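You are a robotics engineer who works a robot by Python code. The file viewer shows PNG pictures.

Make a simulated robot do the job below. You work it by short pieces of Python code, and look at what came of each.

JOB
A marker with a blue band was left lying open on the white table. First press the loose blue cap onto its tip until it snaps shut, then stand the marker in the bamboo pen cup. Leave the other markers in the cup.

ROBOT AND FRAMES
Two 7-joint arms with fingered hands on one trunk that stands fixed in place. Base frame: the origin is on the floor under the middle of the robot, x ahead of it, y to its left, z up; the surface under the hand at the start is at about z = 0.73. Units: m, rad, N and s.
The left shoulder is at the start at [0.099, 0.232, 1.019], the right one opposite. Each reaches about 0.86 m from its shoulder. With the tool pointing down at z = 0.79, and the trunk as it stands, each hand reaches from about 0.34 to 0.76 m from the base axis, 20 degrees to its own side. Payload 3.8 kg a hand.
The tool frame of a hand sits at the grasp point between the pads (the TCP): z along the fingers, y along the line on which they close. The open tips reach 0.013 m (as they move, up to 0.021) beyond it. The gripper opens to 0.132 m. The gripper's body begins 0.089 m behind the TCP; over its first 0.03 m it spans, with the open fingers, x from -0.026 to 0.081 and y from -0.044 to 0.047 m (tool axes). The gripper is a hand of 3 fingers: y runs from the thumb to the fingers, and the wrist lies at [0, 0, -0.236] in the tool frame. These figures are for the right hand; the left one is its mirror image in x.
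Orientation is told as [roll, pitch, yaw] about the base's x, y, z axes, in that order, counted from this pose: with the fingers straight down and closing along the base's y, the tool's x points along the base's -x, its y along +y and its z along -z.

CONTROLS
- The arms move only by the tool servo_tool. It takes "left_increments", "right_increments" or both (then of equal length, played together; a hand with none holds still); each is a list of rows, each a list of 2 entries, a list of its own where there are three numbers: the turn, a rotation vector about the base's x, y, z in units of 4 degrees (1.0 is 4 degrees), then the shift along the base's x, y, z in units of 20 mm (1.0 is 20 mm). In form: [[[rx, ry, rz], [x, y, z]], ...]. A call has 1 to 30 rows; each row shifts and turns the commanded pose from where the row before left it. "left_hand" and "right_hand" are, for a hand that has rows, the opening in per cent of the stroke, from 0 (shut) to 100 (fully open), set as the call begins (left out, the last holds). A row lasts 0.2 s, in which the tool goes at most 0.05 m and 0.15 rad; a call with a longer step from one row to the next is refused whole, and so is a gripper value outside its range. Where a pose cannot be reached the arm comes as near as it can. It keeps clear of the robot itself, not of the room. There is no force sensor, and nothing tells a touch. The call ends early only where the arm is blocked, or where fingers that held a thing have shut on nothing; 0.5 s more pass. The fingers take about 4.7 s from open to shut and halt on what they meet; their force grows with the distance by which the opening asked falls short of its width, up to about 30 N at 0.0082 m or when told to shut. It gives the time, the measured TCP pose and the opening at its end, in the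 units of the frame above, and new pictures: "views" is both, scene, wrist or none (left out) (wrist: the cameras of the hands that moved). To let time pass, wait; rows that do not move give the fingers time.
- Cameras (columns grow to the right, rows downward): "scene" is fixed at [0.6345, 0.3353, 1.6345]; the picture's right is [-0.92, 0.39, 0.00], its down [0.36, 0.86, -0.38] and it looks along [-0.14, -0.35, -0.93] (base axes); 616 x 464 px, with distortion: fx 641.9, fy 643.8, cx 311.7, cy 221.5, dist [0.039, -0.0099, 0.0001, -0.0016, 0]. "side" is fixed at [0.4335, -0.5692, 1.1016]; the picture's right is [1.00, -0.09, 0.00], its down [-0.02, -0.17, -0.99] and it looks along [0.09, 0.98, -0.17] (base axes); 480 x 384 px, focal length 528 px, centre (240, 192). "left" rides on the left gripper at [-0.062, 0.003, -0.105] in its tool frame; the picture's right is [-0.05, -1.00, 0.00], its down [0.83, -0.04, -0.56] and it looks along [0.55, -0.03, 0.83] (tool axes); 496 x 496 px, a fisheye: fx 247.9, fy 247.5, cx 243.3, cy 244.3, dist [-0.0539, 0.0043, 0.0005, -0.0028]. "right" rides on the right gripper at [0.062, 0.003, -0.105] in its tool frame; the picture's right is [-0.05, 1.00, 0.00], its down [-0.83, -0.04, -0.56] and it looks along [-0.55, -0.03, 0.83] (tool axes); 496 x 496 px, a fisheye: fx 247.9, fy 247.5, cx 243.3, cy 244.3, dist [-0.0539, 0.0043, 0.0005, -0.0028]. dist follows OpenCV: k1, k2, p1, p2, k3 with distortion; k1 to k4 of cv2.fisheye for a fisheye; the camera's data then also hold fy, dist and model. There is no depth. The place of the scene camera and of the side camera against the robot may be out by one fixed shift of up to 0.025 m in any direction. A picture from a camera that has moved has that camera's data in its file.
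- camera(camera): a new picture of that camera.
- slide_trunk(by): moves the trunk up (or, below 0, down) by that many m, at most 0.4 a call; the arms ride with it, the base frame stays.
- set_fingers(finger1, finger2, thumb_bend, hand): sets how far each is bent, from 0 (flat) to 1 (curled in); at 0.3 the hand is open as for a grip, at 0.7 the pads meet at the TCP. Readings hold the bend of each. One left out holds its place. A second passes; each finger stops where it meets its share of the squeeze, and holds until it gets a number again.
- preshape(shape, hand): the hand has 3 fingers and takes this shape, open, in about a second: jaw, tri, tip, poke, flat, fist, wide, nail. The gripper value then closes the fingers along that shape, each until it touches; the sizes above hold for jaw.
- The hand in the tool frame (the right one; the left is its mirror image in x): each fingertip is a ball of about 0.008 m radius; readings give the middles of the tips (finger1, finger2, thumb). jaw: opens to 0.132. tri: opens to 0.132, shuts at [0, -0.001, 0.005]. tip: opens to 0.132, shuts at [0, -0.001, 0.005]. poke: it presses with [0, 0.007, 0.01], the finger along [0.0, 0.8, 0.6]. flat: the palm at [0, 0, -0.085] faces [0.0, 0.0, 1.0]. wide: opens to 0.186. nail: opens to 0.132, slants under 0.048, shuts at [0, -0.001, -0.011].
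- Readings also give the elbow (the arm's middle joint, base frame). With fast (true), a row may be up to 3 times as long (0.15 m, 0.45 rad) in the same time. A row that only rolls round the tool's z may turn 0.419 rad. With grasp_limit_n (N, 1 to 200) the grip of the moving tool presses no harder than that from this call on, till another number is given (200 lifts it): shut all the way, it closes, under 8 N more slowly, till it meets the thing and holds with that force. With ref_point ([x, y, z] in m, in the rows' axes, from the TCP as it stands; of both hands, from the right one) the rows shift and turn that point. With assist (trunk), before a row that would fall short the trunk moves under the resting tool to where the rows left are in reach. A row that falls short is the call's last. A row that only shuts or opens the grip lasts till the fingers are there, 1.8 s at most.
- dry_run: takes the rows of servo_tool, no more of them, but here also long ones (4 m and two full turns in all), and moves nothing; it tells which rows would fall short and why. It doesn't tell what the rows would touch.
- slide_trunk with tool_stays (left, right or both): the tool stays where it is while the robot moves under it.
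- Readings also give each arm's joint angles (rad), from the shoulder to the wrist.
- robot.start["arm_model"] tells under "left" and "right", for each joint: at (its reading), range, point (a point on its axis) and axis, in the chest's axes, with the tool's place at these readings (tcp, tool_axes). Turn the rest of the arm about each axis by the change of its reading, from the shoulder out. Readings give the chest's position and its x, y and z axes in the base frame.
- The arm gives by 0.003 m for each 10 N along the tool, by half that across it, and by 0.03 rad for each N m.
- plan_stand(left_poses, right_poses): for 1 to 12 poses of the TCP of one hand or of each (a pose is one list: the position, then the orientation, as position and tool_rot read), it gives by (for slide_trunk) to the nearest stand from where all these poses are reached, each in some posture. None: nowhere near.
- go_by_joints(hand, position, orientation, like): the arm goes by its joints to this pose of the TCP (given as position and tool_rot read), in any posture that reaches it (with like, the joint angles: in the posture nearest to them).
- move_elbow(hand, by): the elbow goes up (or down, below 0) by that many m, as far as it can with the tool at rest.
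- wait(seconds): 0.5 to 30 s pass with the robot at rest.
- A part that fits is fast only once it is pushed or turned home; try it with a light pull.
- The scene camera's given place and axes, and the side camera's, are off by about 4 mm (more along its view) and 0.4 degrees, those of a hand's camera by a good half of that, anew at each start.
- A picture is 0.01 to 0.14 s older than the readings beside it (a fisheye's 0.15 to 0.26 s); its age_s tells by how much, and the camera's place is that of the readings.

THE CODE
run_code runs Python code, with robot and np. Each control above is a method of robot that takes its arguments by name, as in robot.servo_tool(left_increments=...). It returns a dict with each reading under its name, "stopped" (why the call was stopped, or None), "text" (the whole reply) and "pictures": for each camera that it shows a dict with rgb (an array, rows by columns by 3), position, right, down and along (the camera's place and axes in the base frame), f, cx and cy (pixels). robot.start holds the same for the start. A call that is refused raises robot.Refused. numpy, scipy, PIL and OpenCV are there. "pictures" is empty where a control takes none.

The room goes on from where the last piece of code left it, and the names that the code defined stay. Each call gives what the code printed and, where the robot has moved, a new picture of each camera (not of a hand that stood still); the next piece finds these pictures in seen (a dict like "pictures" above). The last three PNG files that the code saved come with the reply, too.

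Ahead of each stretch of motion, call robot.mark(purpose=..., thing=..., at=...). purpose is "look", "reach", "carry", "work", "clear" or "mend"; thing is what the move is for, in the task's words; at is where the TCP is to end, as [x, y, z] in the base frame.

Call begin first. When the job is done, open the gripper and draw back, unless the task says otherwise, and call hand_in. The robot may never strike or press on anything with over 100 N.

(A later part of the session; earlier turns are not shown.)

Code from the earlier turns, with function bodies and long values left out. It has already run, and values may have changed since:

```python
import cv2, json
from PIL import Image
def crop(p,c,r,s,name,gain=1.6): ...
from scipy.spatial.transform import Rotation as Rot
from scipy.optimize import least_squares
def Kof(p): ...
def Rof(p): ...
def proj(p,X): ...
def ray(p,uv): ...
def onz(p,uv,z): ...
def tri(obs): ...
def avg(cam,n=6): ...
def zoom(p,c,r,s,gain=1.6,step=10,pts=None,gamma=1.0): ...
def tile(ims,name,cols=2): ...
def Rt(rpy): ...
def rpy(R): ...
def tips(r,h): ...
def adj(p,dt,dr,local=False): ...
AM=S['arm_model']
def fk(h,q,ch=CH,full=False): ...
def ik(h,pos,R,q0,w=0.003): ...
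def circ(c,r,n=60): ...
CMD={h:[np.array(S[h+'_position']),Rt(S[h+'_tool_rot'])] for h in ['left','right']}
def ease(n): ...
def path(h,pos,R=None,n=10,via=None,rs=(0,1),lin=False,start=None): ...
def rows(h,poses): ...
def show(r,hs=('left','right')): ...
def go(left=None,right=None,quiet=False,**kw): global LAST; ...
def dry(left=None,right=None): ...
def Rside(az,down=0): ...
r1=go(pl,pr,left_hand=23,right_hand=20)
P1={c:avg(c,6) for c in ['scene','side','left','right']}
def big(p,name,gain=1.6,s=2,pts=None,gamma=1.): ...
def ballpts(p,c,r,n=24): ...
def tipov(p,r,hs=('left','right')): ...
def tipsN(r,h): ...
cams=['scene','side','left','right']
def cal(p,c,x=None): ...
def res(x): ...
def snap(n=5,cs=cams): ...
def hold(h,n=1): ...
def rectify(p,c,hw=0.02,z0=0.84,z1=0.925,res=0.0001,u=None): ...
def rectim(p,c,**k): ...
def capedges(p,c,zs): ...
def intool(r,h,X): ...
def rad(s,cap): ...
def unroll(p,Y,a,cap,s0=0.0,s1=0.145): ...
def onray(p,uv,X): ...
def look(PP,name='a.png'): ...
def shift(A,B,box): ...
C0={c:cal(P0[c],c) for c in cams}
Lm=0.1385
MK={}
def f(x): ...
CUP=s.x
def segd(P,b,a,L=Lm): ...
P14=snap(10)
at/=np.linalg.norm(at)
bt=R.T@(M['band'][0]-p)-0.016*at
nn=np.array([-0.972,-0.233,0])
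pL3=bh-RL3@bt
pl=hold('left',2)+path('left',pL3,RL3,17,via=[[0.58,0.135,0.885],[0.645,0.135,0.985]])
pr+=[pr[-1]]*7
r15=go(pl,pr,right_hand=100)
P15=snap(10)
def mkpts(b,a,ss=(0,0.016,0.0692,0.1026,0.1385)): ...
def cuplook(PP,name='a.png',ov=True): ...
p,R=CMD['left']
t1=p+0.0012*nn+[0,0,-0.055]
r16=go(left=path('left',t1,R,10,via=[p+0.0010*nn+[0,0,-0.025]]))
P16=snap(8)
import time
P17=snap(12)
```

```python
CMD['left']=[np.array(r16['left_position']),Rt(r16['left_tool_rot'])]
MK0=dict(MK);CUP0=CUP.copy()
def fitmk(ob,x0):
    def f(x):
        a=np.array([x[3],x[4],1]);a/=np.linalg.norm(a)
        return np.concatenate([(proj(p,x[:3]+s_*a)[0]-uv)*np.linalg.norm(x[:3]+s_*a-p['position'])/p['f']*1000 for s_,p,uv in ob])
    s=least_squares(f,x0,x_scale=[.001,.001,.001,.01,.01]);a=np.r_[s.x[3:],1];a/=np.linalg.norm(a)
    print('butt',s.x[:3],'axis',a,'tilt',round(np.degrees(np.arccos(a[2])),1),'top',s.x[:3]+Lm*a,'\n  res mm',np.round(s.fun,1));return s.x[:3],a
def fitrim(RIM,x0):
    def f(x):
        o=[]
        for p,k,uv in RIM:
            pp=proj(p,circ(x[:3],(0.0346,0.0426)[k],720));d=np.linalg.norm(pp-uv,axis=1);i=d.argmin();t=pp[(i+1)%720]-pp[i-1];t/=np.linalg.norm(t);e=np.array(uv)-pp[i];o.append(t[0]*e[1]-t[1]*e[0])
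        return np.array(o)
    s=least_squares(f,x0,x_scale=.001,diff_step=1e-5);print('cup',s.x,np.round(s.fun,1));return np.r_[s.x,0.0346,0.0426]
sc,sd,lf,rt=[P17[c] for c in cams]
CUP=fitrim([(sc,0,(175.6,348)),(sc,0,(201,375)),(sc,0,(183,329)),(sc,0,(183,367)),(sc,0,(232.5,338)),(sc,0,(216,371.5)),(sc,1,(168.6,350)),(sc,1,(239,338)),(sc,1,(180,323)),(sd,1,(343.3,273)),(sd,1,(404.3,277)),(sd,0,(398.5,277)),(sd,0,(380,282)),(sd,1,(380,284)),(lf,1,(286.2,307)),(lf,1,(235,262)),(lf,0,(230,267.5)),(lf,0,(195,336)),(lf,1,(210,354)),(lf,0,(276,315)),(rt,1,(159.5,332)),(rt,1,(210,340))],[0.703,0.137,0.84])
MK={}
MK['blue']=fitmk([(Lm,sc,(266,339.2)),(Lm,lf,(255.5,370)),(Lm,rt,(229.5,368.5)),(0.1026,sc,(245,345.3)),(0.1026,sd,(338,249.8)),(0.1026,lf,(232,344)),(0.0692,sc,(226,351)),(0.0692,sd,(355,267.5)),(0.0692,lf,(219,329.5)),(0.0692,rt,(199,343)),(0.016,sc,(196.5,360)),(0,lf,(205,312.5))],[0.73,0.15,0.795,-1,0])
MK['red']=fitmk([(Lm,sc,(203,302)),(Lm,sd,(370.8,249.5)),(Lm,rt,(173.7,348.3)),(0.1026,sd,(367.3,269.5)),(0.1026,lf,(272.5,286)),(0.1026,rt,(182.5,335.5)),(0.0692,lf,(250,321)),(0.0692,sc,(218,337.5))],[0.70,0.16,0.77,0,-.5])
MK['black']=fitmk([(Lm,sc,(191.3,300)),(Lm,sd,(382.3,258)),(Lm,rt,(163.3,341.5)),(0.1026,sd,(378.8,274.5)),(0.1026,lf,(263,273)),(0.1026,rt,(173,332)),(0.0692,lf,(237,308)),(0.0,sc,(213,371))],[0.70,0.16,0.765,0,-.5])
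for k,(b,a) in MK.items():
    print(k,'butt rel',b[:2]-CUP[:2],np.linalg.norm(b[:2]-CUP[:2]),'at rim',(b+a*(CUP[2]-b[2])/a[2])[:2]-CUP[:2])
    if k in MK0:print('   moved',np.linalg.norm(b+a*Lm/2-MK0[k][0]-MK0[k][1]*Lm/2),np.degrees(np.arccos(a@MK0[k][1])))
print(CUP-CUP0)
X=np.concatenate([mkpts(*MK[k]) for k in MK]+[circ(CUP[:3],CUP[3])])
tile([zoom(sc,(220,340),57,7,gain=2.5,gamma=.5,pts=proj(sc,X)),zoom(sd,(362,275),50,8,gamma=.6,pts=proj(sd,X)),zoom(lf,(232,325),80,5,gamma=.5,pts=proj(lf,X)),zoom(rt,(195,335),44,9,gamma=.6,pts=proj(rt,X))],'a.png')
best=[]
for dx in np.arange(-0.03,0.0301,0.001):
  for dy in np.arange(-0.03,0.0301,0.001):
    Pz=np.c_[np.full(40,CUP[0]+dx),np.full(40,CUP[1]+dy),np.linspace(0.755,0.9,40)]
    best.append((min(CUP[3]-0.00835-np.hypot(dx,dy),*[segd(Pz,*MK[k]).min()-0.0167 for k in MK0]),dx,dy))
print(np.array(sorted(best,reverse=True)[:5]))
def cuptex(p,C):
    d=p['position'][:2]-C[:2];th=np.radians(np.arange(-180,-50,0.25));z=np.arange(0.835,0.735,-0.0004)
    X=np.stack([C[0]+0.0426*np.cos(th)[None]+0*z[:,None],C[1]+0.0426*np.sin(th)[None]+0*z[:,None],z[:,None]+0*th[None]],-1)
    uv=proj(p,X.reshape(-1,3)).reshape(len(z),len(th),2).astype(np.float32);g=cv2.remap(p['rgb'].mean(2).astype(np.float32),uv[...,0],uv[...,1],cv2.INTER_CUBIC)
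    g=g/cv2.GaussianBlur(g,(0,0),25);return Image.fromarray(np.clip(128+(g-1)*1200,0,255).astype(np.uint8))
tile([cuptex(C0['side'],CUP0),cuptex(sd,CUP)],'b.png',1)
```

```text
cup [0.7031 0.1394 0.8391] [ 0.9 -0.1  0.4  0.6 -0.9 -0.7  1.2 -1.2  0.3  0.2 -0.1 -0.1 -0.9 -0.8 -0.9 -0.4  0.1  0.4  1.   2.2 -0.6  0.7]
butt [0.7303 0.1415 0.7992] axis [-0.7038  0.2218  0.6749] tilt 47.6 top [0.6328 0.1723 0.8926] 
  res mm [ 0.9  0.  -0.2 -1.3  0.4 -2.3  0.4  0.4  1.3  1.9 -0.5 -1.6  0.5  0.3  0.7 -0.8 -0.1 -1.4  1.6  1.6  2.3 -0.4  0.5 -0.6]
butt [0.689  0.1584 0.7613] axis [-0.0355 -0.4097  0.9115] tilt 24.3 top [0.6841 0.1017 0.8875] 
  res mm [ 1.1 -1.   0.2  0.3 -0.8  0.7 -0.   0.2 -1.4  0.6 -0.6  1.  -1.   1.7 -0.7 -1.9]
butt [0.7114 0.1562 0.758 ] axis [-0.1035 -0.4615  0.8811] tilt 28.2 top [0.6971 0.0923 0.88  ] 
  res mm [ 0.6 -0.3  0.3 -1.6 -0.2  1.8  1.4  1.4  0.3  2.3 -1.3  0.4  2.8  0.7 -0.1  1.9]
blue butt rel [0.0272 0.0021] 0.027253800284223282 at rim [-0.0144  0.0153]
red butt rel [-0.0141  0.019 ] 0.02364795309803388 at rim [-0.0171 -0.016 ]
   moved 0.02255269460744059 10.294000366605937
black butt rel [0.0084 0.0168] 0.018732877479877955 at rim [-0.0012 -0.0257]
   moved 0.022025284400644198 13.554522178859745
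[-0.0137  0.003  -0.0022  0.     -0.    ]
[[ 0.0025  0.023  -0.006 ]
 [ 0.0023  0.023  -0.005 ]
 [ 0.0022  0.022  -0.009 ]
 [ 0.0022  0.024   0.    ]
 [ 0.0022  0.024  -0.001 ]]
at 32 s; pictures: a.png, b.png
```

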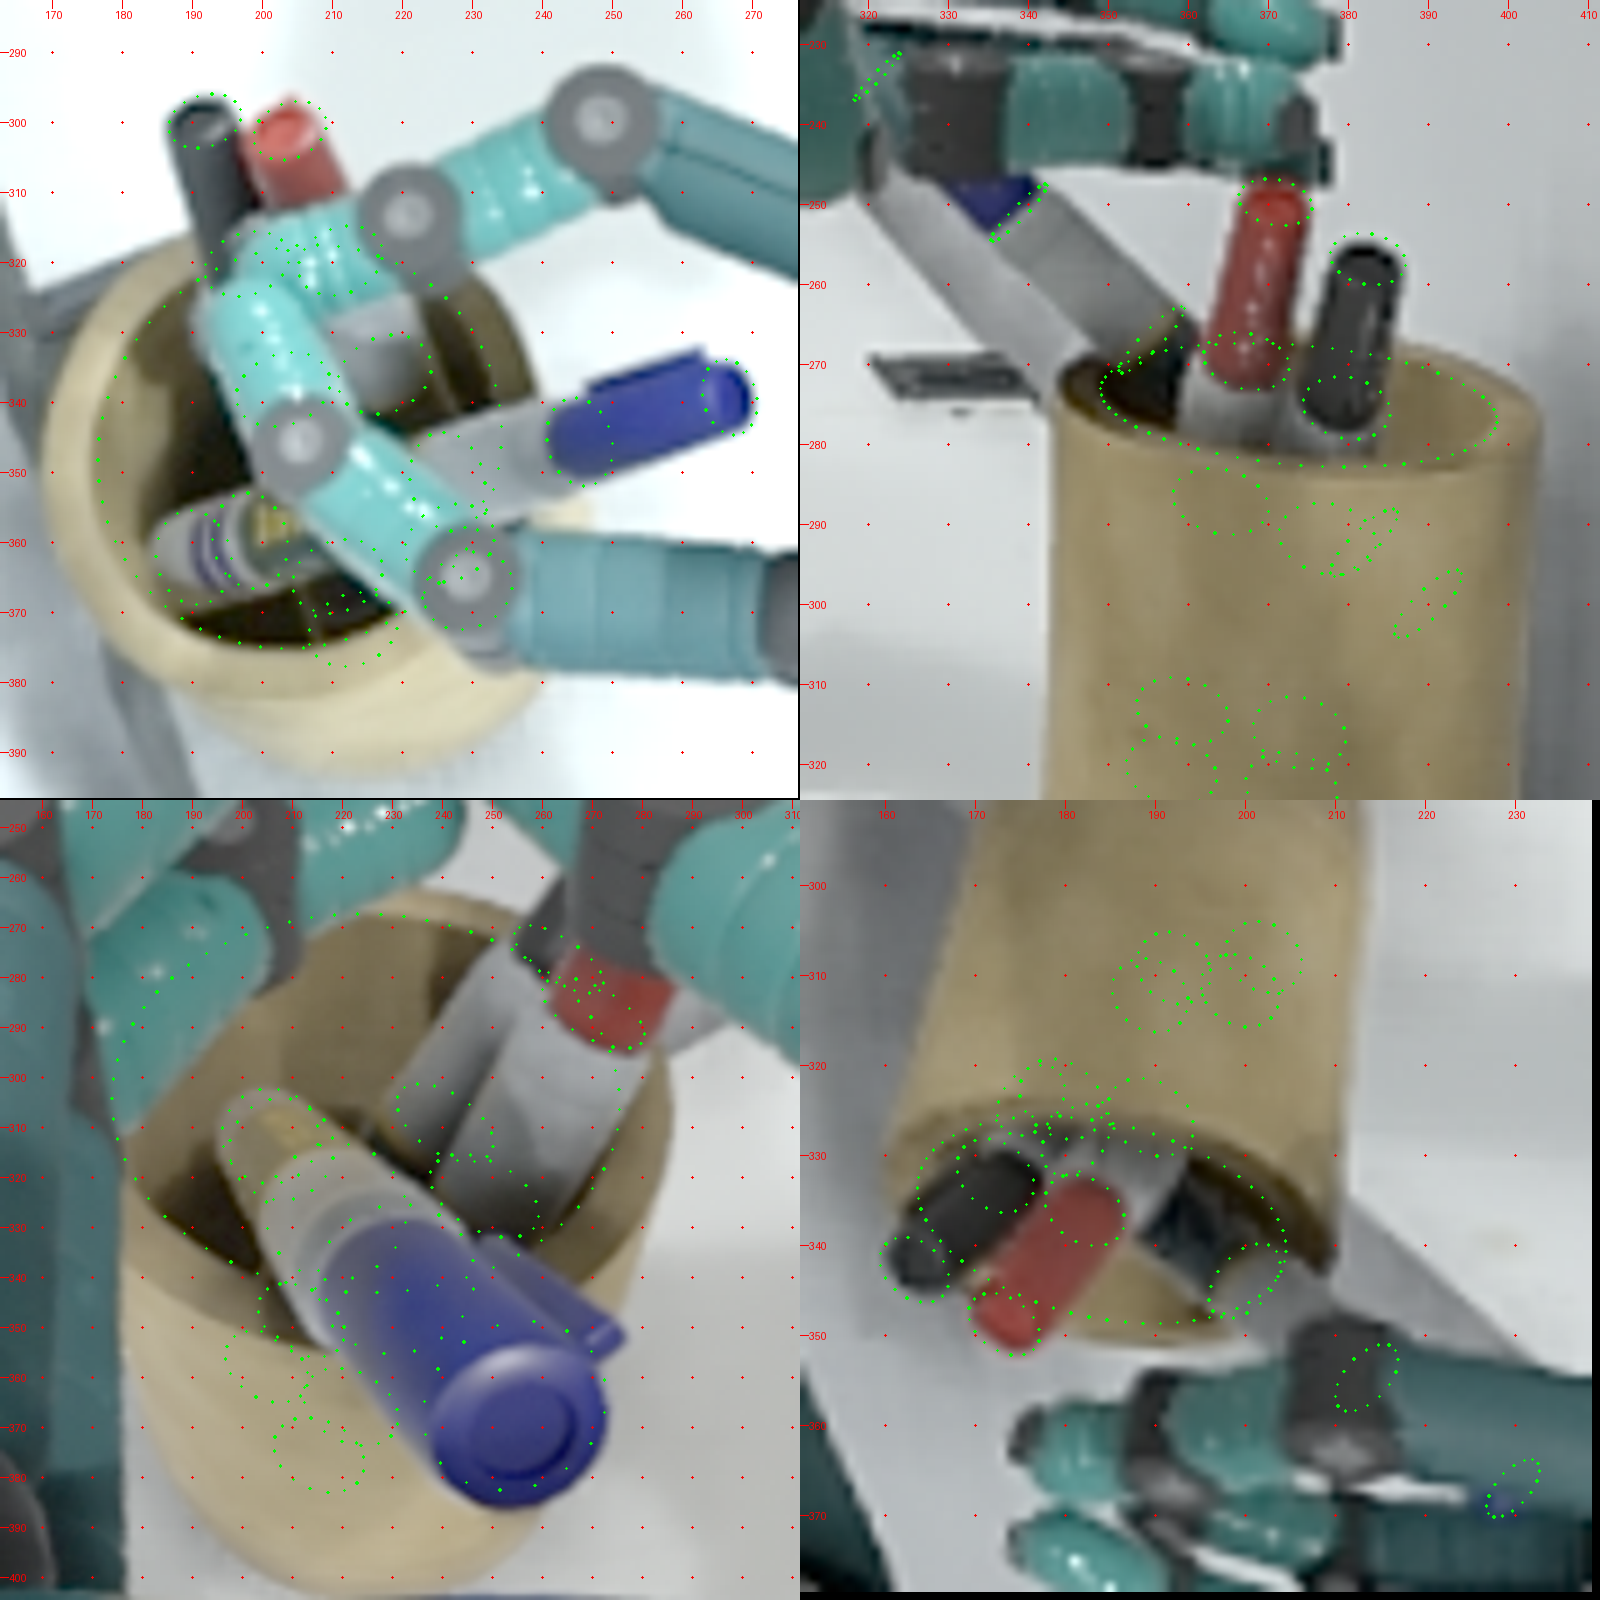

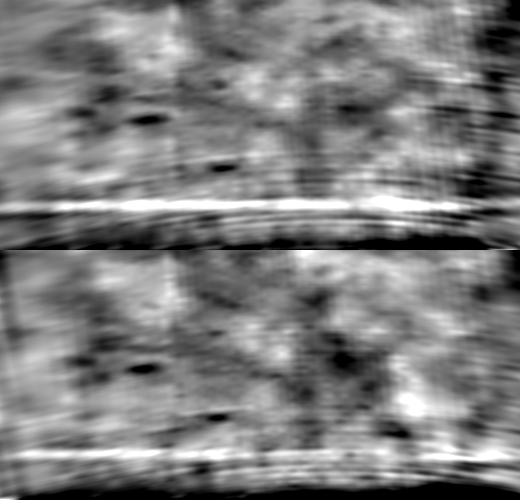

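```python
def walltex(p,x,y=(0.0,0.26),z=(0.93,1.13),res=0.0007,hp=10):
    Y=np.arange(y[1],y[0],-res);Z=np.arange(z[1],z[0],-res)
    X=np.stack([np.full((len(Z),len(Y)),x),Y[None]+0*Z[:,None],Z[:,None]+0*Y[None]],-1)
    uv=proj(p,X.reshape(-1,3)).reshape(len(Z),len(Y),2).astype(np.float32)
    rgb=p['rgb'].astype(np.float32);g=rgb.mean(2);bad=((np.abs(rgb[...,0]-rgb[...,1])>7)|(np.abs(rgb[...,2]-rgb[...,1])>12)|(g<35)|(np.abs(cv2.Laplacian(cv2.GaussianBlur(g,(0,0),1),cv2.CV_32F))>1.5)).astype(np.uint8)
    bad=cv2.dilate(bad,np.ones((25,25),np.uint8))
    g=cv2.remap(g,uv[...,0],uv[...,1],cv2.INTER_LINEAR);m=cv2.remap(bad,uv[...,0],uv[...,1],cv2.INTER_NEAREST,borderValue=1)==0
    return cv2.GaussianBlur(g,(0,0),1.2)/np.maximum(cv2.GaussianBlur(g,(0,0),4),1)-1,m
out=[]
for x in np.arange(0.745,0.81,0.0025):
    a,ma=walltex(P15['left'],x);b,mb=walltex(P17['left'],x);m=ma&mb
    c,mc=walltex(P14['left'],x);m2=ma&mc
    out.append((x,np.corrcoef(a[m],b[m])[0,1],np.corrcoef(a[m2],c[m2])[0,1]))
print(np.array(out).T)
xw=max(out,key=lambda o:o[1])[0]
tile([Image.fromarray(np.clip(128+walltex(PP['left'],xw)[0]*9000,0,255).astype(np.uint8)) for PP in (P14,P15,P17)],'a.png',3)
# finger joints in the tool frame from the left picture
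def ontoolx(p,r,h,uv,x):
    o_,d=ray(p,uv);R=Rt(r[h+'_tool_rot']);o_=R.T@(o_-np.array(r[h+'_position']));d=R.T@d;return o_+d*(x-o_[0])/d[0]
for nm,p,r,L in [('w14',P15['left'],r15,[((303,238),-.009),((366,276),-.011),((178,205),-.020),((124,243),-.023)]),('w30',cal(P1['left'],'left'),r1,[((320,238),-.009),((379,278),-.011),((160,205),-.020),((110,245),-.023)])]:
    print(nm,[ontoolx(p,r,'left',uv,x) for uv,x in L])
```

```text
[[ 0.745   0.7475  0.75    0.7525  0.755   0.7575  0.76    0.7625  0.765   0.7675  0.77    0.7725  0.775   0.7775  0.78    0.7825  0.785   0.7875  0.79
   0.7925  0.795   0.7975  0.8     0.8025  0.805   0.8075  0.81  ]
 [ 0.0275  0.0334  0.0345  0.0252  0.0088 -0.0066 -0.0161 -0.017  -0.011  -0.0028  0.0038  0.008   0.0068  0.0069  0.0085  0.0083  0.0063 -0.0026  0.0025
   0.0062  0.0067  0.0035 -0.0131 -0.0248 -0.0267 -0.0298 -0.0265]
 [-0.0143 -0.0009  0.0223  0.0335  0.0323  0.0274  0.0108 -0.0031 -0.0066 -0.0001  0.007   0.0077  0.0003 -0.0092 -0.0193 -0.0276 -0.0339 -0.0387 -0.0429
  -0.0487 -0.0509 -0.0438 -0.0291 -0.0101  0.008   0.0227  0.0289]]
w14 [array([-0.009 , -0.0242, -0.0142]), array([-0.011 , -0.0446, -0.0429]), array([-0.02  ,  0.0333, -0.0083]), array([-0.023 ,  0.0442, -0.0446])]
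w30 [array([-0.009 , -0.0343, -0.0142]), array([-0.011 , -0.0515, -0.0442]), array([-0.02  ,  0.0382, -0.0101]), array([-0.023 ,  0.0451, -0.0466])]
at 32 s; pictures: a.png
```

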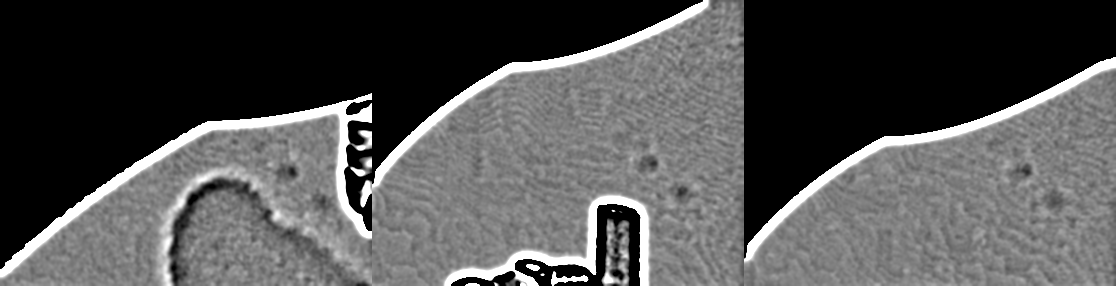

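```python
for sp in [[(289,172),(276,162),(278,171)],[(321,203),(309,192),(310,201)]]:
    print(tri([(PP['left'],proj(PP['left'],[xw,0.26-u*0.0007,1.13-v*0.0007])[0]) for PP,(u,v) in zip((P14,P15,P17),sp)]))
def handpts(w):
    yt=0.0075+w/2-(0.002 if w<0.001 else 0);yd=0.0225+w*0.47;yk=0.042+w*0.22;o=[];lab=[]
    for nm,x,sg in (('f1',-0.0115,1),('f2',0.0115,1),('th',0,-1)):
        J=[([x,sg*yt,0.005],0.0085),([x,sg*yd,-0.011],0.0095),([x,sg*yk,-0.044],0.012),([x,sg*0.035,-0.09],0.013)]
        for j,((a,ra),(b,rb)) in enumerate(zip(J[:-1],J[1:])):
            for t in np.linspace(0,1,7,endpoint=False):o.append(np.r_[np.array(a)*(1-t)+np.array(b)*t,ra*(1-t)+rb*t]);lab.append(nm+str(j))
    for y in np.linspace(-0.02,0.02,5):o.append([0,y,-0.113,0.028]);lab.append('palm')
    for z in np.linspace(-0.14,-0.236,6):o.append([0,0,z,0.038]);lab.append('wrist')
    o.append([-0.068,0,-0.113,0.02]);lab.append('cam');o.append([0.036,0,-0.10,0.012]);lab.append('stub')
    return np.array(o),lab
XW=0.765
def clear(p,R,w,blue=None):
    H,lab=handpts(w);X=p+H[:,:3]@R.T;r=H[:,3];d={}
    rr=np.hypot(X[:,0]-CUP[0],X[:,1]-CUP[1]);dr=np.maximum(np.maximum(rr-CUP[4],CUP[3]-rr),0)
    d['cup']=np.hypot(dr,np.maximum(X[:,2]-0.8405,0))-r;d['wall']=XW-X[:,0]-r
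    for k in ('red','black'):d[k]=segd(X,*MK[k],Lm-0.003)-r-0.0073
    if blue is not None:d['blue']=segd(X,*blue,Lm-0.003)-r-0.007
    return {k:(round(float(v.min())*1000,1),lab[v.argmin()]) for k,v in d.items()}
bB,aB=MK['blue']
print('now',clear(*CMD['left'],0,MK['blue']))
def grasp(az,down,s,zt=0.0047):
    z=Rside(az,down)[:,2];x=-(aB-z*(aB@z));x/=np.linalg.norm(x);R=np.c_[x,np.cross(z,x),z];return bB+s*aB-zt*z,R
for az in (-70,-80,-90,-100):
  for dn in (0,-8):
    p,R=grasp(az,dn,0.117);print(az,dn,'obl',round(np.degrees(np.arcsin(R[:,2]@aB))),p,'wrist',p-0.236*R[:,2],round(np.linalg.norm(p-0.236*R[:,2]-[0.099,0.232,1.018]),3),robot.plan_stand(left_poses=[[float(a) for a in np.r_[p,rpy(R)]]])['text'],clear(p,R,0.03,MK['blue']))
```

```text
(array([0.7674, 0.0499, 1.0163]), [array([0.1 , 0.11]), array([0.51, 0.39]), array([-0.69, -0.61])])
(array([0.7649, 0.0272, 0.9927]), [array([0.27, 0.07]), array([-0.04,  0.72]), array([-0.39, -0.89])])
now {'cup': (34.7, 'f21'), 'wall': (58.6, 'f10'), 'red': (8.9, 'th0'), 'black': (23.2, 'th0'), 'blue': (11.8, 'palm')}
-70 0 obl -27 [0.6463 0.1719 0.8781] wrist [0.5656 0.3937 0.8781] 0.513 by: -0.1 {'cup': (30.7, 'th0'), 'wall': (79.9, 'f21'), 'red': (51.8, 'f20'), 'black': (65.5, 'f20'), 'blue': (7.0, 'th0')}
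-70 -8 obl -21 [0.6463 0.1719 0.8775] wrist [0.5664 0.3915 0.8446] 0.523 by: -0.1 {'cup': (30.6, 'th0'), 'wall': (80.0, 'f21'), 'red': (52.1, 'f20'), 'black': (65.8, 'f20'), 'blue': (7.0, 'th0')}
-80 0 obl -20 [0.6471 0.1721 0.8781] wrist [0.6061 0.4045 0.8781] 0.554 by: -0.2 {'cup': (30.9, 'th0'), 'wall': (71.3, 'f22'), 'red': (48.4, 'f20'), 'black': (62.3, 'f20'), 'blue': (7.0, 'th0')}
-80 -8 obl -14 [0.6471 0.1721 0.8775] wrist [0.6065 0.4022 0.8446] 0.563 by: -0.2 {'cup': (30.8, 'th0'), 'wall': (71.1, 'f22'), 'red': (49.0, 'f20'), 'black': (62.8, 'f20'), 'blue': (7.0, 'th0')}
-90 0 obl -13 [0.6479 0.1722 0.8781] wrist [0.6479 0.4082 0.8781] 0.593 by: -0.2 {'cup': (31.2, 'th0'), 'wall': (63.2, 'f22'), 'red': (45.0, 'f20'), 'black': (59.1, 'f20'), 'blue': (7.0, 'th0')}
-90 -8 obl -7 [0.6479 0.1722 0.8775] wrist [0.6479 0.4059 0.8446] 0.601 by: -0.2 {'cup': (31.0, 'th0'), 'wall': (62.7, 'f22'), 'red': (45.8, 'f20'), 'black': (59.8, 'f20'), 'blue': (7.0, 'th0')}
-100 0 obl -6 [0.6487 0.1721 0.8781] wrist [0.6897 0.4045 0.8781] 0.631 by: -0.2 {'cup': (31.5, 'th0'), 'wall': (37.3, 'wrist'), 'red': (41.7, 'f20'), 'black': (56.1, 'f20'), 'blue': (7.0, 'th0')}
-100 -8 obl 0 [0.6487 0.1721 0.8775] wrist [0.6893 0.4022 0.8446] 0.638 by: -0.2 {'cup': (31.3, 'th0'), 'wall': (37.7, 'wrist'), 'red': (42.6, 'f20'), 'black': (56.9, 'f20'), 'blue': (7.0, 'f20')}
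at 32 s; pictures: scene, side
```

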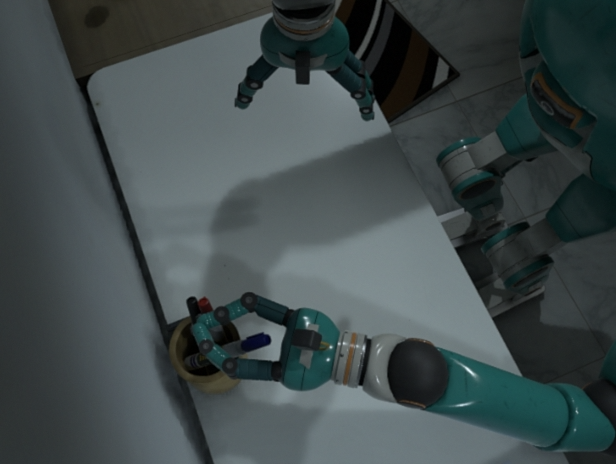

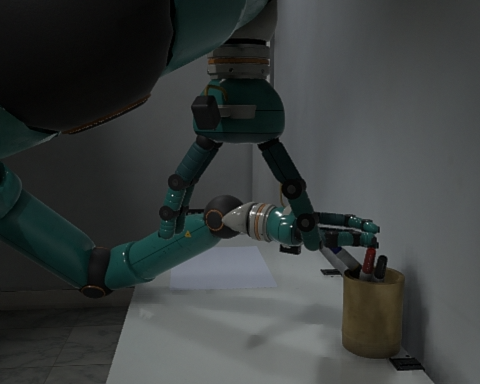

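```python
q0=np.array(r16['left_joint angles'])
for az,dn in ((-60,0),(-70,0),(-80,0),(-85,0),(-90,0)):
    p,R=grasp(az,dn,0.117);pp=path('left',p,R,12);q=q0
    for a,Ra in pp:q,e=ik('left',a,Ra,q)
    print(az,dn,q,round(e,4),'elbow',fk('left',q,full=True)[2][3])
    print(robot.dry_run(left_increments=rows('left',pp))['text'])
```

```text
-60 0 [ 0.978   0.5369  0.2935  1.6975 -1.5722  1.1273 -3.002 ] 0.0166 elbow [0.2581 0.3649 0.7424]
every row is in reach
left fingertips at the last pose, as now bent (base frame): [[0.646, 0.166, 0.891], [0.659, 0.173, 0.872], [0.644, 0.166, 0.874]]
-70 0 [ 1.0628  0.5247  0.3433  1.6358 -1.5724  1.3187 -3.002 ] 0.0436 elbow [0.2813 0.3553 0.7546]
every row is in reach
left fingertips at the last pose, as now bent (base frame): [[0.645, 0.166, 0.891], [0.66, 0.171, 0.873], [0.644, 0.167, 0.874]]
-80 0 [ 1.1537  0.4873  0.4144  1.5536 -1.5727  1.519  -3.002 ] 0.0684 elbow [0.3044 0.3381 0.7664]
every row is in reach
left fingertips at the last pose, as now bent (base frame): [[0.645, 0.166, 0.891], [0.661, 0.169, 0.873], [0.644, 0.167, 0.874]]
-85 0 [ 1.2005  0.4635  0.4571  1.5046 -1.5728  1.6198 -3.002 ] 0.0797 elbow [0.3155 0.3279 0.7729]
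every row is in reach
left fingertips at the last pose, as now bent (base frame): [[0.644, 0.167, 0.891], [0.661, 0.168, 0.874], [0.644, 0.168, 0.874]]
-90 0 [ 1.2474  0.4386  0.5037  1.4508 -1.573   1.719  -3.002 ] 0.0902 elbow [0.3262 0.3173 0.7799]
every row is in reach
left fingertips at the last pose, as now bent (base frame): [[0.644, 0.167, 0.891], [0.661, 0.167, 0.874], [0.644, 0.168, 0.874]]
at 32 s; pictures: scene, side
```

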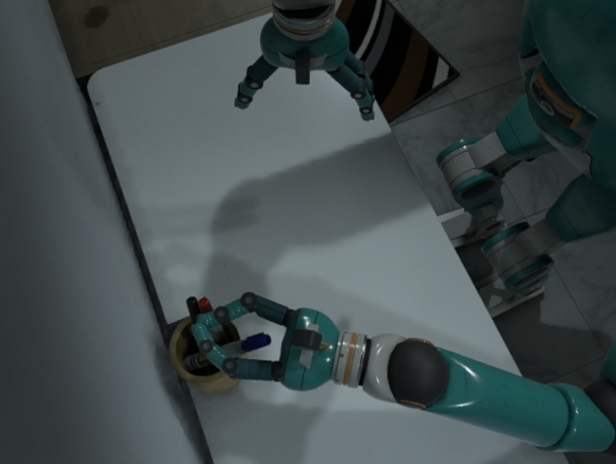

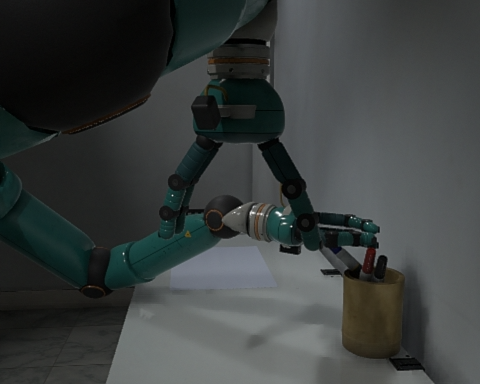

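```python
SH=np.array([0.0991,0.2314,1.0177])
def swivel(q):
    pts=fk('left',q,full=True)[2];w=pts[5]-SH;w/=np.linalg.norm(w);d=np.array([0,0,-1.]);d-=w*(d@w);d/=np.linalg.norm(d);l=np.cross(w,d);e=pts[3]-SH
    return np.arctan2(e@l,e@d)
def iksw(pos,R,sw,q0):
    def f(q):
        p,Rq=fk('left',q);return np.r_[p-pos,0.2*Rot.from_matrix(Rq@R.T).as_rotvec(),0.1*(swivel(q)-sw)]
    s=least_squares(f,q0);return s.x,np.linalg.norm(s.fun)
print(np.degrees(swivel(q0)),np.array(AM['left']['range']).T)
for az in (-60,-70,-85):
    p,R=grasp(az,0,0.117);q=q0
    for a,Ra in path('left',p,R,6):q,e=iksw(a,Ra,swivel(q0),q)
    print(az)
    for sw in (40,20,0,-20,-40,0,40,60,80,100,120,140):
        q,e=iksw(p,R,np.radians(sw),q);print('  ',sw,np.round(q,2),round(e,4),np.round(fk('left',q,full=True)[2][3],3))
```

```text
39.53729932822418 [[-1.1519 -0.4014 -2.5656  0.0349 -2.8623 -2.0071 -3.002 ]
 [ 2.9671  2.5656  2.5656  2.5133  2.8623  2.0071  3.002 ]]
-60
   40 [ 0.94  0.79  0.04  1.62 -1.18  0.86 -3.23] 0.0 [0.25  0.429 0.781]
   20 [ 0.99  0.54  0.29  1.62 -1.47  1.13 -3.15] 0.0 [0.26  0.364 0.744]
   0 [ 1.09  0.3   0.55  1.62 -1.72  1.41 -3.16] 0.0 [0.28  0.293 0.732]
   -20 [ 1.24  0.1   0.83  1.63 -1.95  1.68 -3.23] 0.0 [0.306 0.224 0.747]
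   -40 [ 1.44 -0.04  1.14  1.64 -2.21  1.92 -3.37] 0.0 [0.334 0.167 0.786]
   0 [ 1.09  0.3   0.55  1.62 -1.72  1.41 -3.16] 0.0 [0.28  0.293 0.732]
   40 [ 0.94  0.79  0.04  1.62 -1.18  0.86 -3.23] 0.0 [0.25  0.429 0.781]
   60 [ 0.97  1.05 -0.25  1.62 -0.77  0.63 -3.46] 0.0 [0.249 0.478 0.837]
   80 [ 1.12  1.28 -0.62  1.63 -0.14  0.51 -3.91] 0.0 [0.259 0.504 0.906]
   100 [ 1.48  1.44 -1.19  1.64  0.52  0.56 -4.43] 0.0 [0.277 0.507 0.976]
   120 [ 1.99  1.44 -1.9   1.64  0.97  0.74 -4.75] 0.0 [0.302 0.487 1.04 ]
   140 [ 2.36  1.3  -2.47  1.63  1.28  0.97 -4.9 ] 0.0 [0.33  0.447 1.092]
-70
   40 [ 1.06  0.81 -0.    1.41 -1.01  1.08 -3.47] 0.0 [0.278 0.424 0.8  ]
   20 [ 1.09  0.58  0.28  1.41 -1.33  1.31 -3.37] 0.0 [0.289 0.367 0.767]
   0 [ 1.18  0.37  0.55  1.42 -1.61  1.56 -3.34] 0.0 [0.307 0.304 0.757]
   -20 [ 1.32  0.19  0.84  1.43 -1.88  1.81 -3.38] 0.0 [0.331 0.244 0.77 ]
   -40 [ 1.5   0.07  1.16  1.43 -2.18  2.03 -3.5 ] 0.0 [0.356 0.194 0.804]
   0 [ 1.18  0.37  0.55  1.42 -1.61  1.56 -3.34] 0.0 [0.307 0.304 0.757]
   40 [ 1.06  0.81 -0.    1.41 -1.01  1.08 -3.47] 0.0 [0.278 0.424 0.8  ]
   60 [ 1.1   1.04 -0.32  1.41 -0.62  0.9  -3.68] 0.0 [0.277 0.466 0.851]
   80 [ 1.25  1.24 -0.72  1.42 -0.16  0.8  -3.98] 0.0 [0.284 0.489 0.911]
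   100 [ 1.56  1.36 -1.25  1.44  0.32  0.82 -4.31] 0.0 [0.299 0.491 0.973]
   120 [ 1.97  1.36 -1.87  1.44  0.71  0.94 -4.57] 0.0 [0.32  0.473 1.029]
   140 [ 2.27  1.25 -2.39  1.42  1.04  1.12 -4.74] 0.0 [0.344 0.438 1.075]
-85
   40 [ 1.29  0.81 -0.12  1.03 -0.87  1.44 -3.73] 0.0 [0.33  0.402 0.841]
   20 [ 1.3   0.63  0.21  1.03 -1.2   1.61 -3.63] 0.0 [0.338 0.361 0.817]
   0 [ 1.36  0.47  0.53  1.03 -1.52  1.8  -3.59] 0.0 [0.351 0.315 0.809]
   -20 [ 1.46  0.33  0.85  1.04 -1.85  1.99 -3.61] 0.0 [0.367 0.272 0.819]
   -40 [ 1.6   0.23  1.17  1.04 -2.2   2.16 -3.71] 0.0 [0.384 0.236 0.844]
   0 [ 1.36  0.47  0.53  1.03 -1.52  1.8  -3.59] 0.0 [0.351 0.315 0.809]
   40 [ 1.29  0.81 -0.12  1.03 -0.87  1.44 -3.73] 0.0 [0.33  0.402 0.841]
   60 [ 1.35  0.98 -0.49  1.03 -0.52  1.32 -3.88] 0.0 [0.329 0.431 0.878]
   80 [ 1.49  1.12 -0.9   1.04 -0.16  1.26 -4.06] 0.0 [0.334 0.447 0.921]
   100 [ 1.7   1.19 -1.37  1.05  0.19  1.26 -4.25] 0.0 [0.344 0.447 0.966]
   120 [ 1.94  1.18 -1.84  1.04  0.52  1.32 -4.43] 0.0 [0.358 0.433 1.005]
   140 [ 2.13  1.1  -2.28  1.04  0.83  1.43 -4.57] 0.0 [0.374 0.408 1.037]
at 32 s; pictures: none, as the robot has not moved
```

```python
p,R=CMD['left'];q=q0
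for sw in range(40,150,8):
    q,e=iksw(p,R,np.radians(sw),q);print('  ',sw,np.round(q,2),round(e,4),np.round(fk('left',q,full=True)[2][3],3))
w=fk('left',q0,full=True)[2];print(np.linalg.norm(w[3]-SH),np.linalg.norm(w[5]-w[3]))
d=robot.dry_run(left_increments=rows('left',path('left',*grasp(-85,0,0.117),12)));print({k:v for k,v in d.items() if k!='pictures'})
```

```text
40 [ 0.99  0.73 -0.13  1.87 -2.3   0.54 -1.58] 0.0 [0.264 0.404 0.771]
   48 [ 1.02  0.84 -0.23  1.87 -2.37  0.45 -1.41] 0.0 [0.267 0.429 0.795]
   56 [ 1.05  0.95 -0.35  1.87 -2.51  0.37 -1.17] 0.0 [0.272 0.449 0.821]
   64 [ 1.11  1.05 -0.47  1.87 -2.72  0.31 -0.86] 0.0 [0.277 0.466 0.85 ]
   72 [ 1.18  1.15 -0.62  1.88 -3.03  0.28 -0.45] 0.0 [0.283 0.478 0.881]
   80 [ 1.29  1.23 -0.79  1.88 -3.37  0.29 -0.02] 0.0 [0.29  0.485 0.913]
   88 [ 1.43  1.3  -1.    1.89 -3.65  0.33  0.34] 0.0 [0.297 0.488 0.945]
   96 [ 1.6   1.35 -1.23  1.89 -3.84  0.4   0.61] 0.0 [0.305 0.486 0.977]
   104 [ 1.79  1.37 -1.49  1.9  -3.95  0.48  0.81] 0.0 [0.313 0.48  1.008]
   112 [ 1.99  1.37 -1.76  1.9  -4.03  0.57  0.97] 0.0 [0.321 0.47  1.038]
   120 [ 2.18  1.33 -2.01  1.89 -4.06  0.66  1.09] 0.0 [0.33  0.456 1.066]
   128 [ 2.33  1.28 -2.23  1.89 -4.08  0.75  1.2 ] 0.0 [0.339 0.438 1.091]
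   136 [ 2.45  1.2  -2.41  1.88 -4.08  0.84  1.3 ] 0.0 [0.347 0.417 1.114]
   144 [ 2.54  1.12 -2.57  1.88 -4.06  0.93  1.39] 0.0 [0.355 0.393 1.134]
0.3434015866147606 0.29906072977107895
{'stopped': None, 'text': 'every row is in reach\nleft fingertips at the last pose, as now bent (base frame): [[0.644, 0.167, 0.891], [0.661, 0.168, 0.874], [0.644, 0.168, 0.874]]', 'every row is in reach': '', 'left fingertips at the last pose, as now bent (base frame)': [[0.644, 0.167, 0.891], [0.661, 0.168, 0.874], [0.644, 0.168, 0.874]]}
at 32 s; pictures: scene, side
```

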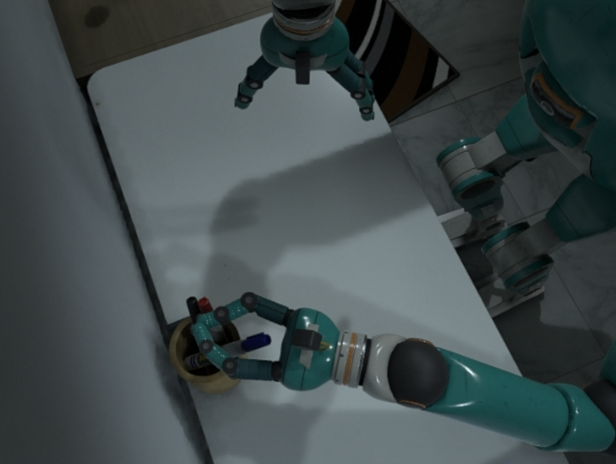

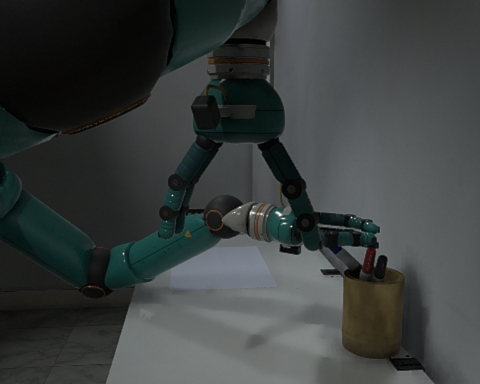

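```python
XW=0.7655
def placepose(b,a,az,at_,bt_):
    # tool pose with the marker (at_, bt_ in tool axes) on the line b,a and tool z toward azimuth az
    def fr(a,z):
        z=z-a*(a@z);z/=np.linalg.norm(z);return np.c_[a,np.cross(z,a),z]
    R=fr(a,Rside(az)[:,2])@fr(at_,np.array([0,0,1.])).T;return b-R@bt_,R
def mclear(b,a):
    Pz=b+np.linspace(0,Lm,50)[:,None]*a;ins=Pz[:,2]<0.842
    return dict(wall=round(1000*(CUP[3]-0.00835-np.hypot(*(Pz[ins,:2]-CUP[:2]).T).max()),1),**{k:round(1000*(segd(Pz,*MK[k]).min()-0.0167),1) for k in MK0})
pg,Rg=grasp(-88,0,0.117);atg=Rg.T@aB;btg=Rg.T@(bB-pg)
for bxy,rxy in [((0.023,-0.006),(0.023,-0.006)),((0.0235,-0.006),(0.019,0.010)),((0.023,-0.010),(0.018,0.017)),((0.0245,-0.003),(0.015,0.02))]:
    b=np.r_[CUP[:2]+bxy,0.761];a=np.r_[CUP[:2]+rxy,0.84]-b;a/=np.linalg.norm(a);print(bxy,rxy,'tilt',round(np.degrees(np.arccos(a[2]))),mclear(b,a))
    for az in (-40,-50,-60):
        p,R=placepose(b,a,az,atg,btg);wr=p-0.236*R[:,2];print('   ',az,p,'wrist',wr,round(np.linalg.norm(wr-SH),3),clear(p,R,0.022))
p,R=CMD['left']
pu=p+[-0.012,0.006,0.045];qu,_=iksw(pu,R,swivel(q0),q0)
ppre=pg-0.035*Rg[:,2]+[0,0,0.0]
for sw in (112,120,130):
    qg,e=iksw(ppre,Rg,np.radians(sw),np.array([1.94,1.18,-1.84,1.04,-2.62,-1.32,-1.29]));print(sw,qg,e,np.linalg.norm(ppre-0.236*Rg[:,2]-SH))
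    if sw==120:
      for t in np.linspace(0,1,11):
        a,Ra,pts=fk('left',qu*(1-t)+qg*t,full=True);print(a,Ra[:,2],clear(a,Ra,0.03,MK['blue']))
```

```text
(0.023, -0.006) (0.023, -0.006) tilt 0 {'wall': np.float64(2.5), 'red': np.float64(22.4), 'black': np.float64(2.6)}
    -40 [0.7226 0.1363 0.8792] wrist [0.5474 0.2834 0.9373] 0.458 {'cup': (17.8, 'f20'), 'wall': (16.6, 'f10'), 'red': (-2.2, 'th1'), 'black': (6.9, 'th0')}
    -50 [0.7232 0.1369 0.8792] wrist [0.5761 0.3121 0.9373] 0.49 {'cup': (17.8, 'f20'), 'wall': (12.7, 'f11'), 'red': (2.4, 'th1'), 'black': (10.7, 'th0')}
    -60 [0.7238 0.1373 0.8792] wrist [0.6094 0.3354 0.9373] 0.527 {'cup': (17.8, 'f20'), 'wall': (7.7, 'f11'), 'red': (7.4, 'th0'), 'black': (13.4, 'th0')}
(0.0235, -0.006) (0.019, 0.01) tilt 12 {'wall': np.float64(2.0), 'red': np.float64(20.1), 'black': np.float64(0.5)}
    -40 [0.7165 0.1596 0.8759] wrist [0.5376 0.3125 0.8941] 0.463 {'cup': (12.7, 'f20'), 'wall': (23.4, 'f10'), 'red': (17.0, 'th1'), 'black': (27.4, 'th0')}
    -50 [0.7171 0.1602 0.8758] wrist [0.5666 0.3414 0.8899] 0.497 {'cup': (13.3, 'f20'), 'wall': (19.7, 'f11'), 'red': (21.4, 'th0'), 'black': (29.6, 'th0')}
    -60 [0.7177 0.1607 0.8757] wrist [0.6004 0.3651 0.887 ] 0.535 {'cup': (14.0, 'f20'), 'wall': (14.6, 'f11'), 'red': (24.9, 'th0'), 'black': (31.3, 'th0')}
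(0.023, -0.01) (0.018, 0.017) tilt 19 {'wall': np.float64(1.2), 'red': np.float64(19.4), 'black': np.float64(-0.2)}
    -40 [0.7155 0.1702 0.8715] wrist [0.5345 0.3216 0.8698] 0.469 {'cup': (8.0, 'f20'), 'wall': (24.5, 'f10'), 'red': (26.1, 'th1'), 'black': (36.1, 'th0')}
    -50 [0.716  0.1707 0.8713] wrist [0.5632 0.3503 0.8618] 0.504 {'cup': (8.8, 'f20'), 'wall': (21.1, 'f11'), 'red': (29.9, 'th0'), 'black': (37.7, 'th0')}
    -60 [0.7167 0.1712 0.8712] wrist [0.5974 0.3743 0.8558] 0.543 {'cup': (9.6, 'f20'), 'wall': (15.8, 'f11'), 'red': (32.7, 'th0'), 'black': (39.3, 'th0')}
(0.0245, -0.003) (0.015, 0.02) tilt 17 {'wall': np.float64(0.9), 'red': np.float64(19.1), 'black': np.float64(-0.4)}
    -40 [0.7106 0.1719 0.8725] wrist [0.5294 0.323  0.8676] 0.465 {'cup': (10.2, 'f20'), 'wall': (30.0, 'f10'), 'red': (26.8, 'th0'), 'black': (37.2, 'th0')}
    -50 [0.7111 0.1725 0.8724] wrist [0.5589 0.3525 0.8626] 0.5 {'cup': (11.0, 'f20'), 'wall': (26.4, 'f11'), 'red': (30.4, 'th0'), 'black': (38.8, 'th0')}
    -60 [0.7118 0.1729 0.8723] wrist [0.5935 0.3768 0.8597] 0.539 {'cup': (11.7, 'f20'), 'wall': (21.2, 'f11'), 'red': (32.8, 'th0'), 'black': (40.7, 'th0')}
112 [ 1.8218  1.1523 -1.6506  0.8528 -2.7813 -1.4833 -1.184 ] 1.587976499235992e-13 0.5958118411456867
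120 [ 1.8952  1.1432 -1.8261  0.8519 -2.6607 -1.5071 -1.2372] 3.056601112806187e-08 0.5958118411456867
[0.6785 0.1402 0.9421] [ 0.8183 -0.5744 -0.0188] {'cup': (80.5, 'f21'), 'wall': (61.3, 'f10'), 'red': (45.4, 'th0'), 'black': (59.0, 'th0'), 'blue': (31.0, 'stub')}
[0.6981 0.1049 0.9431] [ 0.7893 -0.6111  0.0601] {'cup': (62.3, 'stub'), 'wall': (40.4, 'f20'), 'red': (44.2, 'th0'), 'black': (48.5, 'f20'), 'blue': (-1.3, 'stub')}
[0.7114 0.0769 0.9392] [ 0.7503 -0.648   0.1304] {'cup': (41.4, 'stub'), 'wall': (25.5, 'f20'), 'red': (37.2, 'stub'), 'black': (46.6, 'f20'), 'blue': (-3.2, 'wrist')}
[0.7191 0.0577 0.9315] [ 0.6993 -0.689   0.1903] {'cup': (25.5, 'stub'), 'wall': (16.4, 'f20'), 'red': (12.8, 'stub'), 'black': (30.4, 'stub'), 'blue': (-18.6, 'wrist')}
[0.7218 0.0482 0.9212] [ 0.6343 -0.7362  0.2358] {'cup': (11.6, 'stub'), 'wall': (12.0, 'f21'), 'red': (-2.7, 'stub'), 'black': (15.1, 'stub'), 'blue': (-28.1, 'wrist')}
[0.7198 0.0491 0.9095] [ 0.5548 -0.7896  0.2621] {'cup': (0.9, 'wrist'), 'wall': (11.5, 'f21'), 'red': (-8.2, 'stub'), 'black': (8.9, 'stub'), 'blue': (-34.0, 'wrist')}
[0.7136 0.0607 0.8977] [ 0.4621 -0.8466  0.2639] {'cup': (-6.1, 'wrist'), 'wall': (15.5, 'f21'), 'red': (2.5, 'stub'), 'black': (14.8, 'stub'), 'blue': (-27.6, 'palm')}
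[0.7033 0.0829 0.8871] [ 0.3594 -0.9024  0.2375] {'cup': (-12.0, 'stub'), 'wall': (23.7, 'f21'), 'red': (14.1, 'th1'), 'black': (10.2, 'th0'), 'blue': (-13.9, 'palm')}
[0.6889 0.1155 0.8792] [ 0.2508 -0.9507  0.1821] {'cup': (0.9, 'th1'), 'wall': (33.7, 'f22'), 'red': (-3.2, 'th0'), 'black': (9.0, 'th0'), 'blue': (11.4, 'th2')}
[0.6701 0.1574 0.8757] [ 0.1413 -0.9848  0.1006] {'cup': (10.8, 'th0'), 'wall': (47.5, 'f22'), 'red': (28.3, 'th0'), 'black': (43.1, 'f20'), 'blue': (0.6, 'th0')}
[0.6465 0.2072 0.8781] [ 0.0349 -0.9994 -0.    ] {'cup': (45.6, 'f20'), 'wall': (66.4, 'f22'), 'red': (77.4, 'f20'), 'black': (89.9, 'f20'), 'blue': (22.7, 'f10')}
130 [ 1.98    1.1193 -2.0389  0.8495 -2.5124 -1.5453 -1.2982] 1.4404332506854165e-13 0.5958118411456867
at 32 s; pictures: none, as the robot has not moved
```

```python
pm=np.array([0.655,0.16,0.945])
def miss(az):
    R=Rside(az);return np.linalg.norm(pm-(0.236+0.2991)*R[:,2]-SH)
def sing(x):
    q=np.r_[x[:4],-1.57,0.0,x[4]];p,Rq=fk('left',q);return np.r_[p-pm,0.2*Rot.from_matrix(Rq@Rside(x[5]).T).as_rotvec()]
s=least_squares(sing,[1.2,1.2,-.7,1.9,-2.0,-45]);print(s.x,np.linalg.norm(s.fun));azs=s.x[5]
Rm=Rside(azs)
p,R=CMD['left']
pl=path('left',pm,Rm,9,via=[p+[0,0,0.04]],rs=(0.2,1))
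for i,(a,Ra) in enumerate(pl):print(a,clear(a,Ra,min(0.028,0.0056*(i+2)),MK['blue']))
q,_=iksw(pm,Rm,swivel(q0),q0)
for sw in range(40,140,10):
    q,e=iksw(pm,Rm,np.radians(sw),q);print('  ',sw,np.round(q,2),round(e,4),np.round(fk('left',q,full=True)[2][3],3))
dry(pl)
```

```text
[  1.2176   1.4038  -0.661    1.9159  -1.7092 -44.8905] 6.519872756913325e-15
[0.6905 0.1342 0.8995] {'cup': (37.2, 'f21'), 'wall': (54.7, 'f10'), 'red': (6.6, 'th0'), 'black': (20.6, 'th0'), 'blue': (12.3, 'palm')}
[0.69   0.1346 0.906 ] {'cup': (43.8, 'f21'), 'wall': (53.6, 'f10'), 'red': (10.4, 'th0'), 'black': (24.2, 'th0'), 'blue': (14.8, 'palm')}
[0.6883 0.1358 0.9151] {'cup': (53.0, 'f21'), 'wall': (53.6, 'f10'), 'red': (18.0, 'th0'), 'black': (31.7, 'th0'), 'blue': (18.7, 'stub')}
[0.6844 0.1386 0.9247] {'cup': (62.7, 'f21'), 'wall': (55.3, 'f10'), 'red': (27.9, 'th0'), 'black': (42.0, 'th0'), 'blue': (22.3, 'stub')}
[0.6783 0.1431 0.933 ] {'cup': (71.2, 'f21'), 'wall': (61.0, 'f10'), 'red': (38.9, 'th0'), 'black': (53.6, 'th0'), 'blue': (30.7, 'stub')}
[0.6705 0.1487 0.939 ] {'cup': (77.7, 'f21'), 'wall': (68.4, 'f10'), 'red': (49.3, 'th0'), 'black': (64.7, 'th0'), 'blue': (41.2, 'stub')}
[0.6628 0.1543 0.9427] {'cup': (81.7, 'f20'), 'wall': (75.7, 'f10'), 'red': (58.1, 'th0'), 'black': (74.2, 'th0'), 'blue': (45.1, 'f20')}
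[0.6571 0.1585 0.9445] {'cup': (83.8, 'f20'), 'wall': (81.2, 'f10'), 'red': (64.2, 'th0'), 'black': (80.7, 'th0'), 'blue': (43.0, 'f20')}
[0.655 0.16  0.945] {'cup': (84.4, 'f20'), 'wall': (83.3, 'f10'), 'red': (66.5, 'th0'), 'black': (83.0, 'th0'), 'blue': (42.1, 'f20')}
   40 [ 0.97  0.82  0.03  1.9  -1.79  0.66 -1.92] 0.0 [0.256 0.433 0.789]
   50 [ 0.97  0.96 -0.09  1.9  -1.73  0.51 -1.87] 0.0 [0.253 0.463 0.82 ]
   60 [ 1.    1.1  -0.22  1.9  -1.68  0.35 -1.82] 0.0 [0.251 0.487 0.855]
   70 [ 1.06  1.24 -0.38  1.91 -1.63  0.2  -1.77] 0.0 [0.252 0.504 0.894]
   80 [ 1.17  1.37 -0.58  1.91 -1.58  0.05 -1.73] 0.0 [0.255 0.514 0.935]
   90 [ 1.35  1.47 -0.86  1.92 -1.54 -0.1  -1.69] 0.0 [0.259 0.517 0.977]
   100 [ 1.64  1.54 -1.24  1.93 -1.5  -0.25 -1.64] 0.0 [0.266 0.514 1.018]
   110 [ 2.01  1.56 -1.7   1.93 -1.47 -0.39 -1.6 ] 0.0 [0.274 0.503 1.057]
   120 [ 2.34  1.51 -2.13  1.93 -1.43 -0.54 -1.56] 0.0 [0.284 0.487 1.094]
   130 [ 2.57  1.42 -2.44  1.92 -1.39 -0.68 -1.52] 0.0 [0.295 0.465 1.127]
left_increments max step 0.037445315114598116 0.011325479411162052
every row is in reach
left fingertips at the last pose, as now bent (base frame): [[0.663, 0.161, 0.957], [0.663, 0.161, 0.933], [0.654, 0.153, 0.945]]
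at 32 s; pictures: scene, side
```

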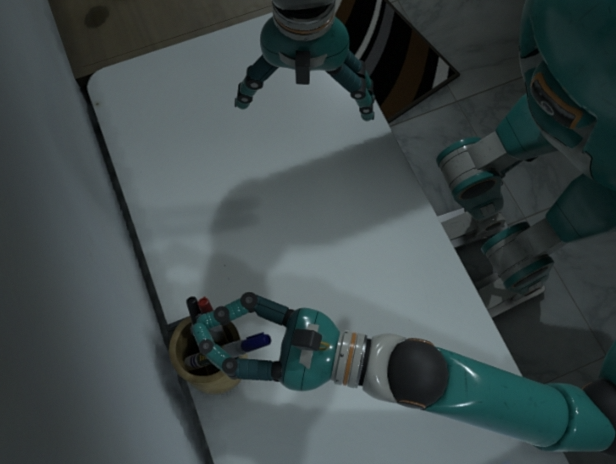

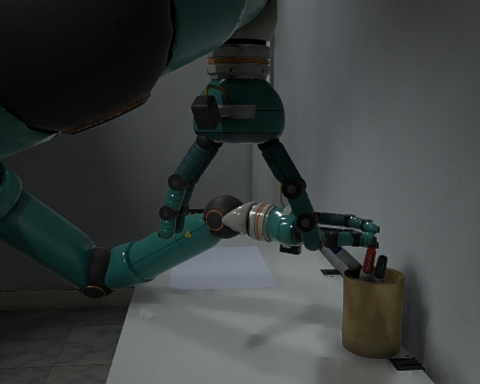

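```python
robot.mark(purpose='mend',thing='capped marker, which slipped and leans on the cup rim',at=[float(a) for a in pg])
r18=go(left=pl,left_hand=21)
P18=snap(12)
zoom(P18['scene'],(215,340),56,10,gain=3,gamma=.5).save('a.png')
q=np.array(r18['left_joint angles']);p,R=fk('left',q);print(p,R[:,2])
for sw in range(40,130,5):
    q,e=iksw(p,R,np.radians(sw),q);print('  ',sw,np.round(q,2),round(e,4))
```

```text
t 34.8 stopped None chest [0.0541, -0.0004, 1.0023]
left [0.6557, 0.1606, 0.9452] [2.79, -1.569, 2.712] err [0.0007 0.0006 0.0002] [-0.0008 -0.0016  0.0023] w 0.0272 
   tips [[-0.0118, 0.0215, 0.0054], [0.0117, 0.0217, 0.0048], [0.0001, -0.0231, 0.0045]] [0.62, 0.62, 0.61] 
   q [0.974, 0.976, -0.099, 1.901, -1.735, 0.485, -1.864] elbow [0.2495, 0.4642, 0.826]
[0.6557 0.1604 0.9455] [ 0.7115 -0.7027  0.0036]
   40 [ 0.97  0.82  0.03  1.9  -1.79  0.65 -1.92] 0.0
   45 [ 0.97  0.89 -0.03  1.9  -1.77  0.58 -1.9 ] 0.0
   50 [ 0.97  0.96 -0.09  1.9  -1.74  0.5  -1.87] 0.0
   55 [ 0.98  1.03 -0.15  1.9  -1.72  0.42 -1.84] 0.0
   60 [ 1.    1.1  -0.22  1.9  -1.69  0.35 -1.82] 0.0
   65 [ 1.02  1.17 -0.29  1.9  -1.67  0.27 -1.79] 0.0
   70 [ 1.06  1.24 -0.38  1.91 -1.65  0.2  -1.76] 0.0
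   75 [ 1.11  1.3  -0.47  1.91 -1.64  0.12 -1.72] 0.0
   80 [ 1.17  1.37 -0.58  1.91 -1.68  0.05 -1.64] 0.0
   85 [ 1.25  1.42 -0.71  1.92 -1.41 -0.03 -1.86] 0.0
   90 [ 1.35  1.47 -0.86  1.92 -1.49 -0.11 -1.73] 0.0
   95 [ 1.48  1.51 -1.04  1.93 -1.49 -0.18 -1.7 ] 0.0
   100 [ 1.64  1.54 -1.24  1.93 -1.48 -0.25 -1.67] 0.0
   105 [ 1.82  1.56 -1.47  1.93 -1.47 -0.33 -1.64] 0.0
   110 [ 2.01  1.55 -1.7   1.93 -1.46 -0.4  -1.62] 0.0
   115 [ 2.18  1.54 -1.92  1.93 -1.44 -0.47 -1.6 ] 0.0
   120 [ 2.34  1.51 -2.12  1.93 -1.42 -0.54 -1.58] 0.0
   125 [ 2.46  1.47 -2.3   1.92 -1.4  -0.61 -1.56] 0.0
at 35 s; pictures: scene, left, side, a.png
```

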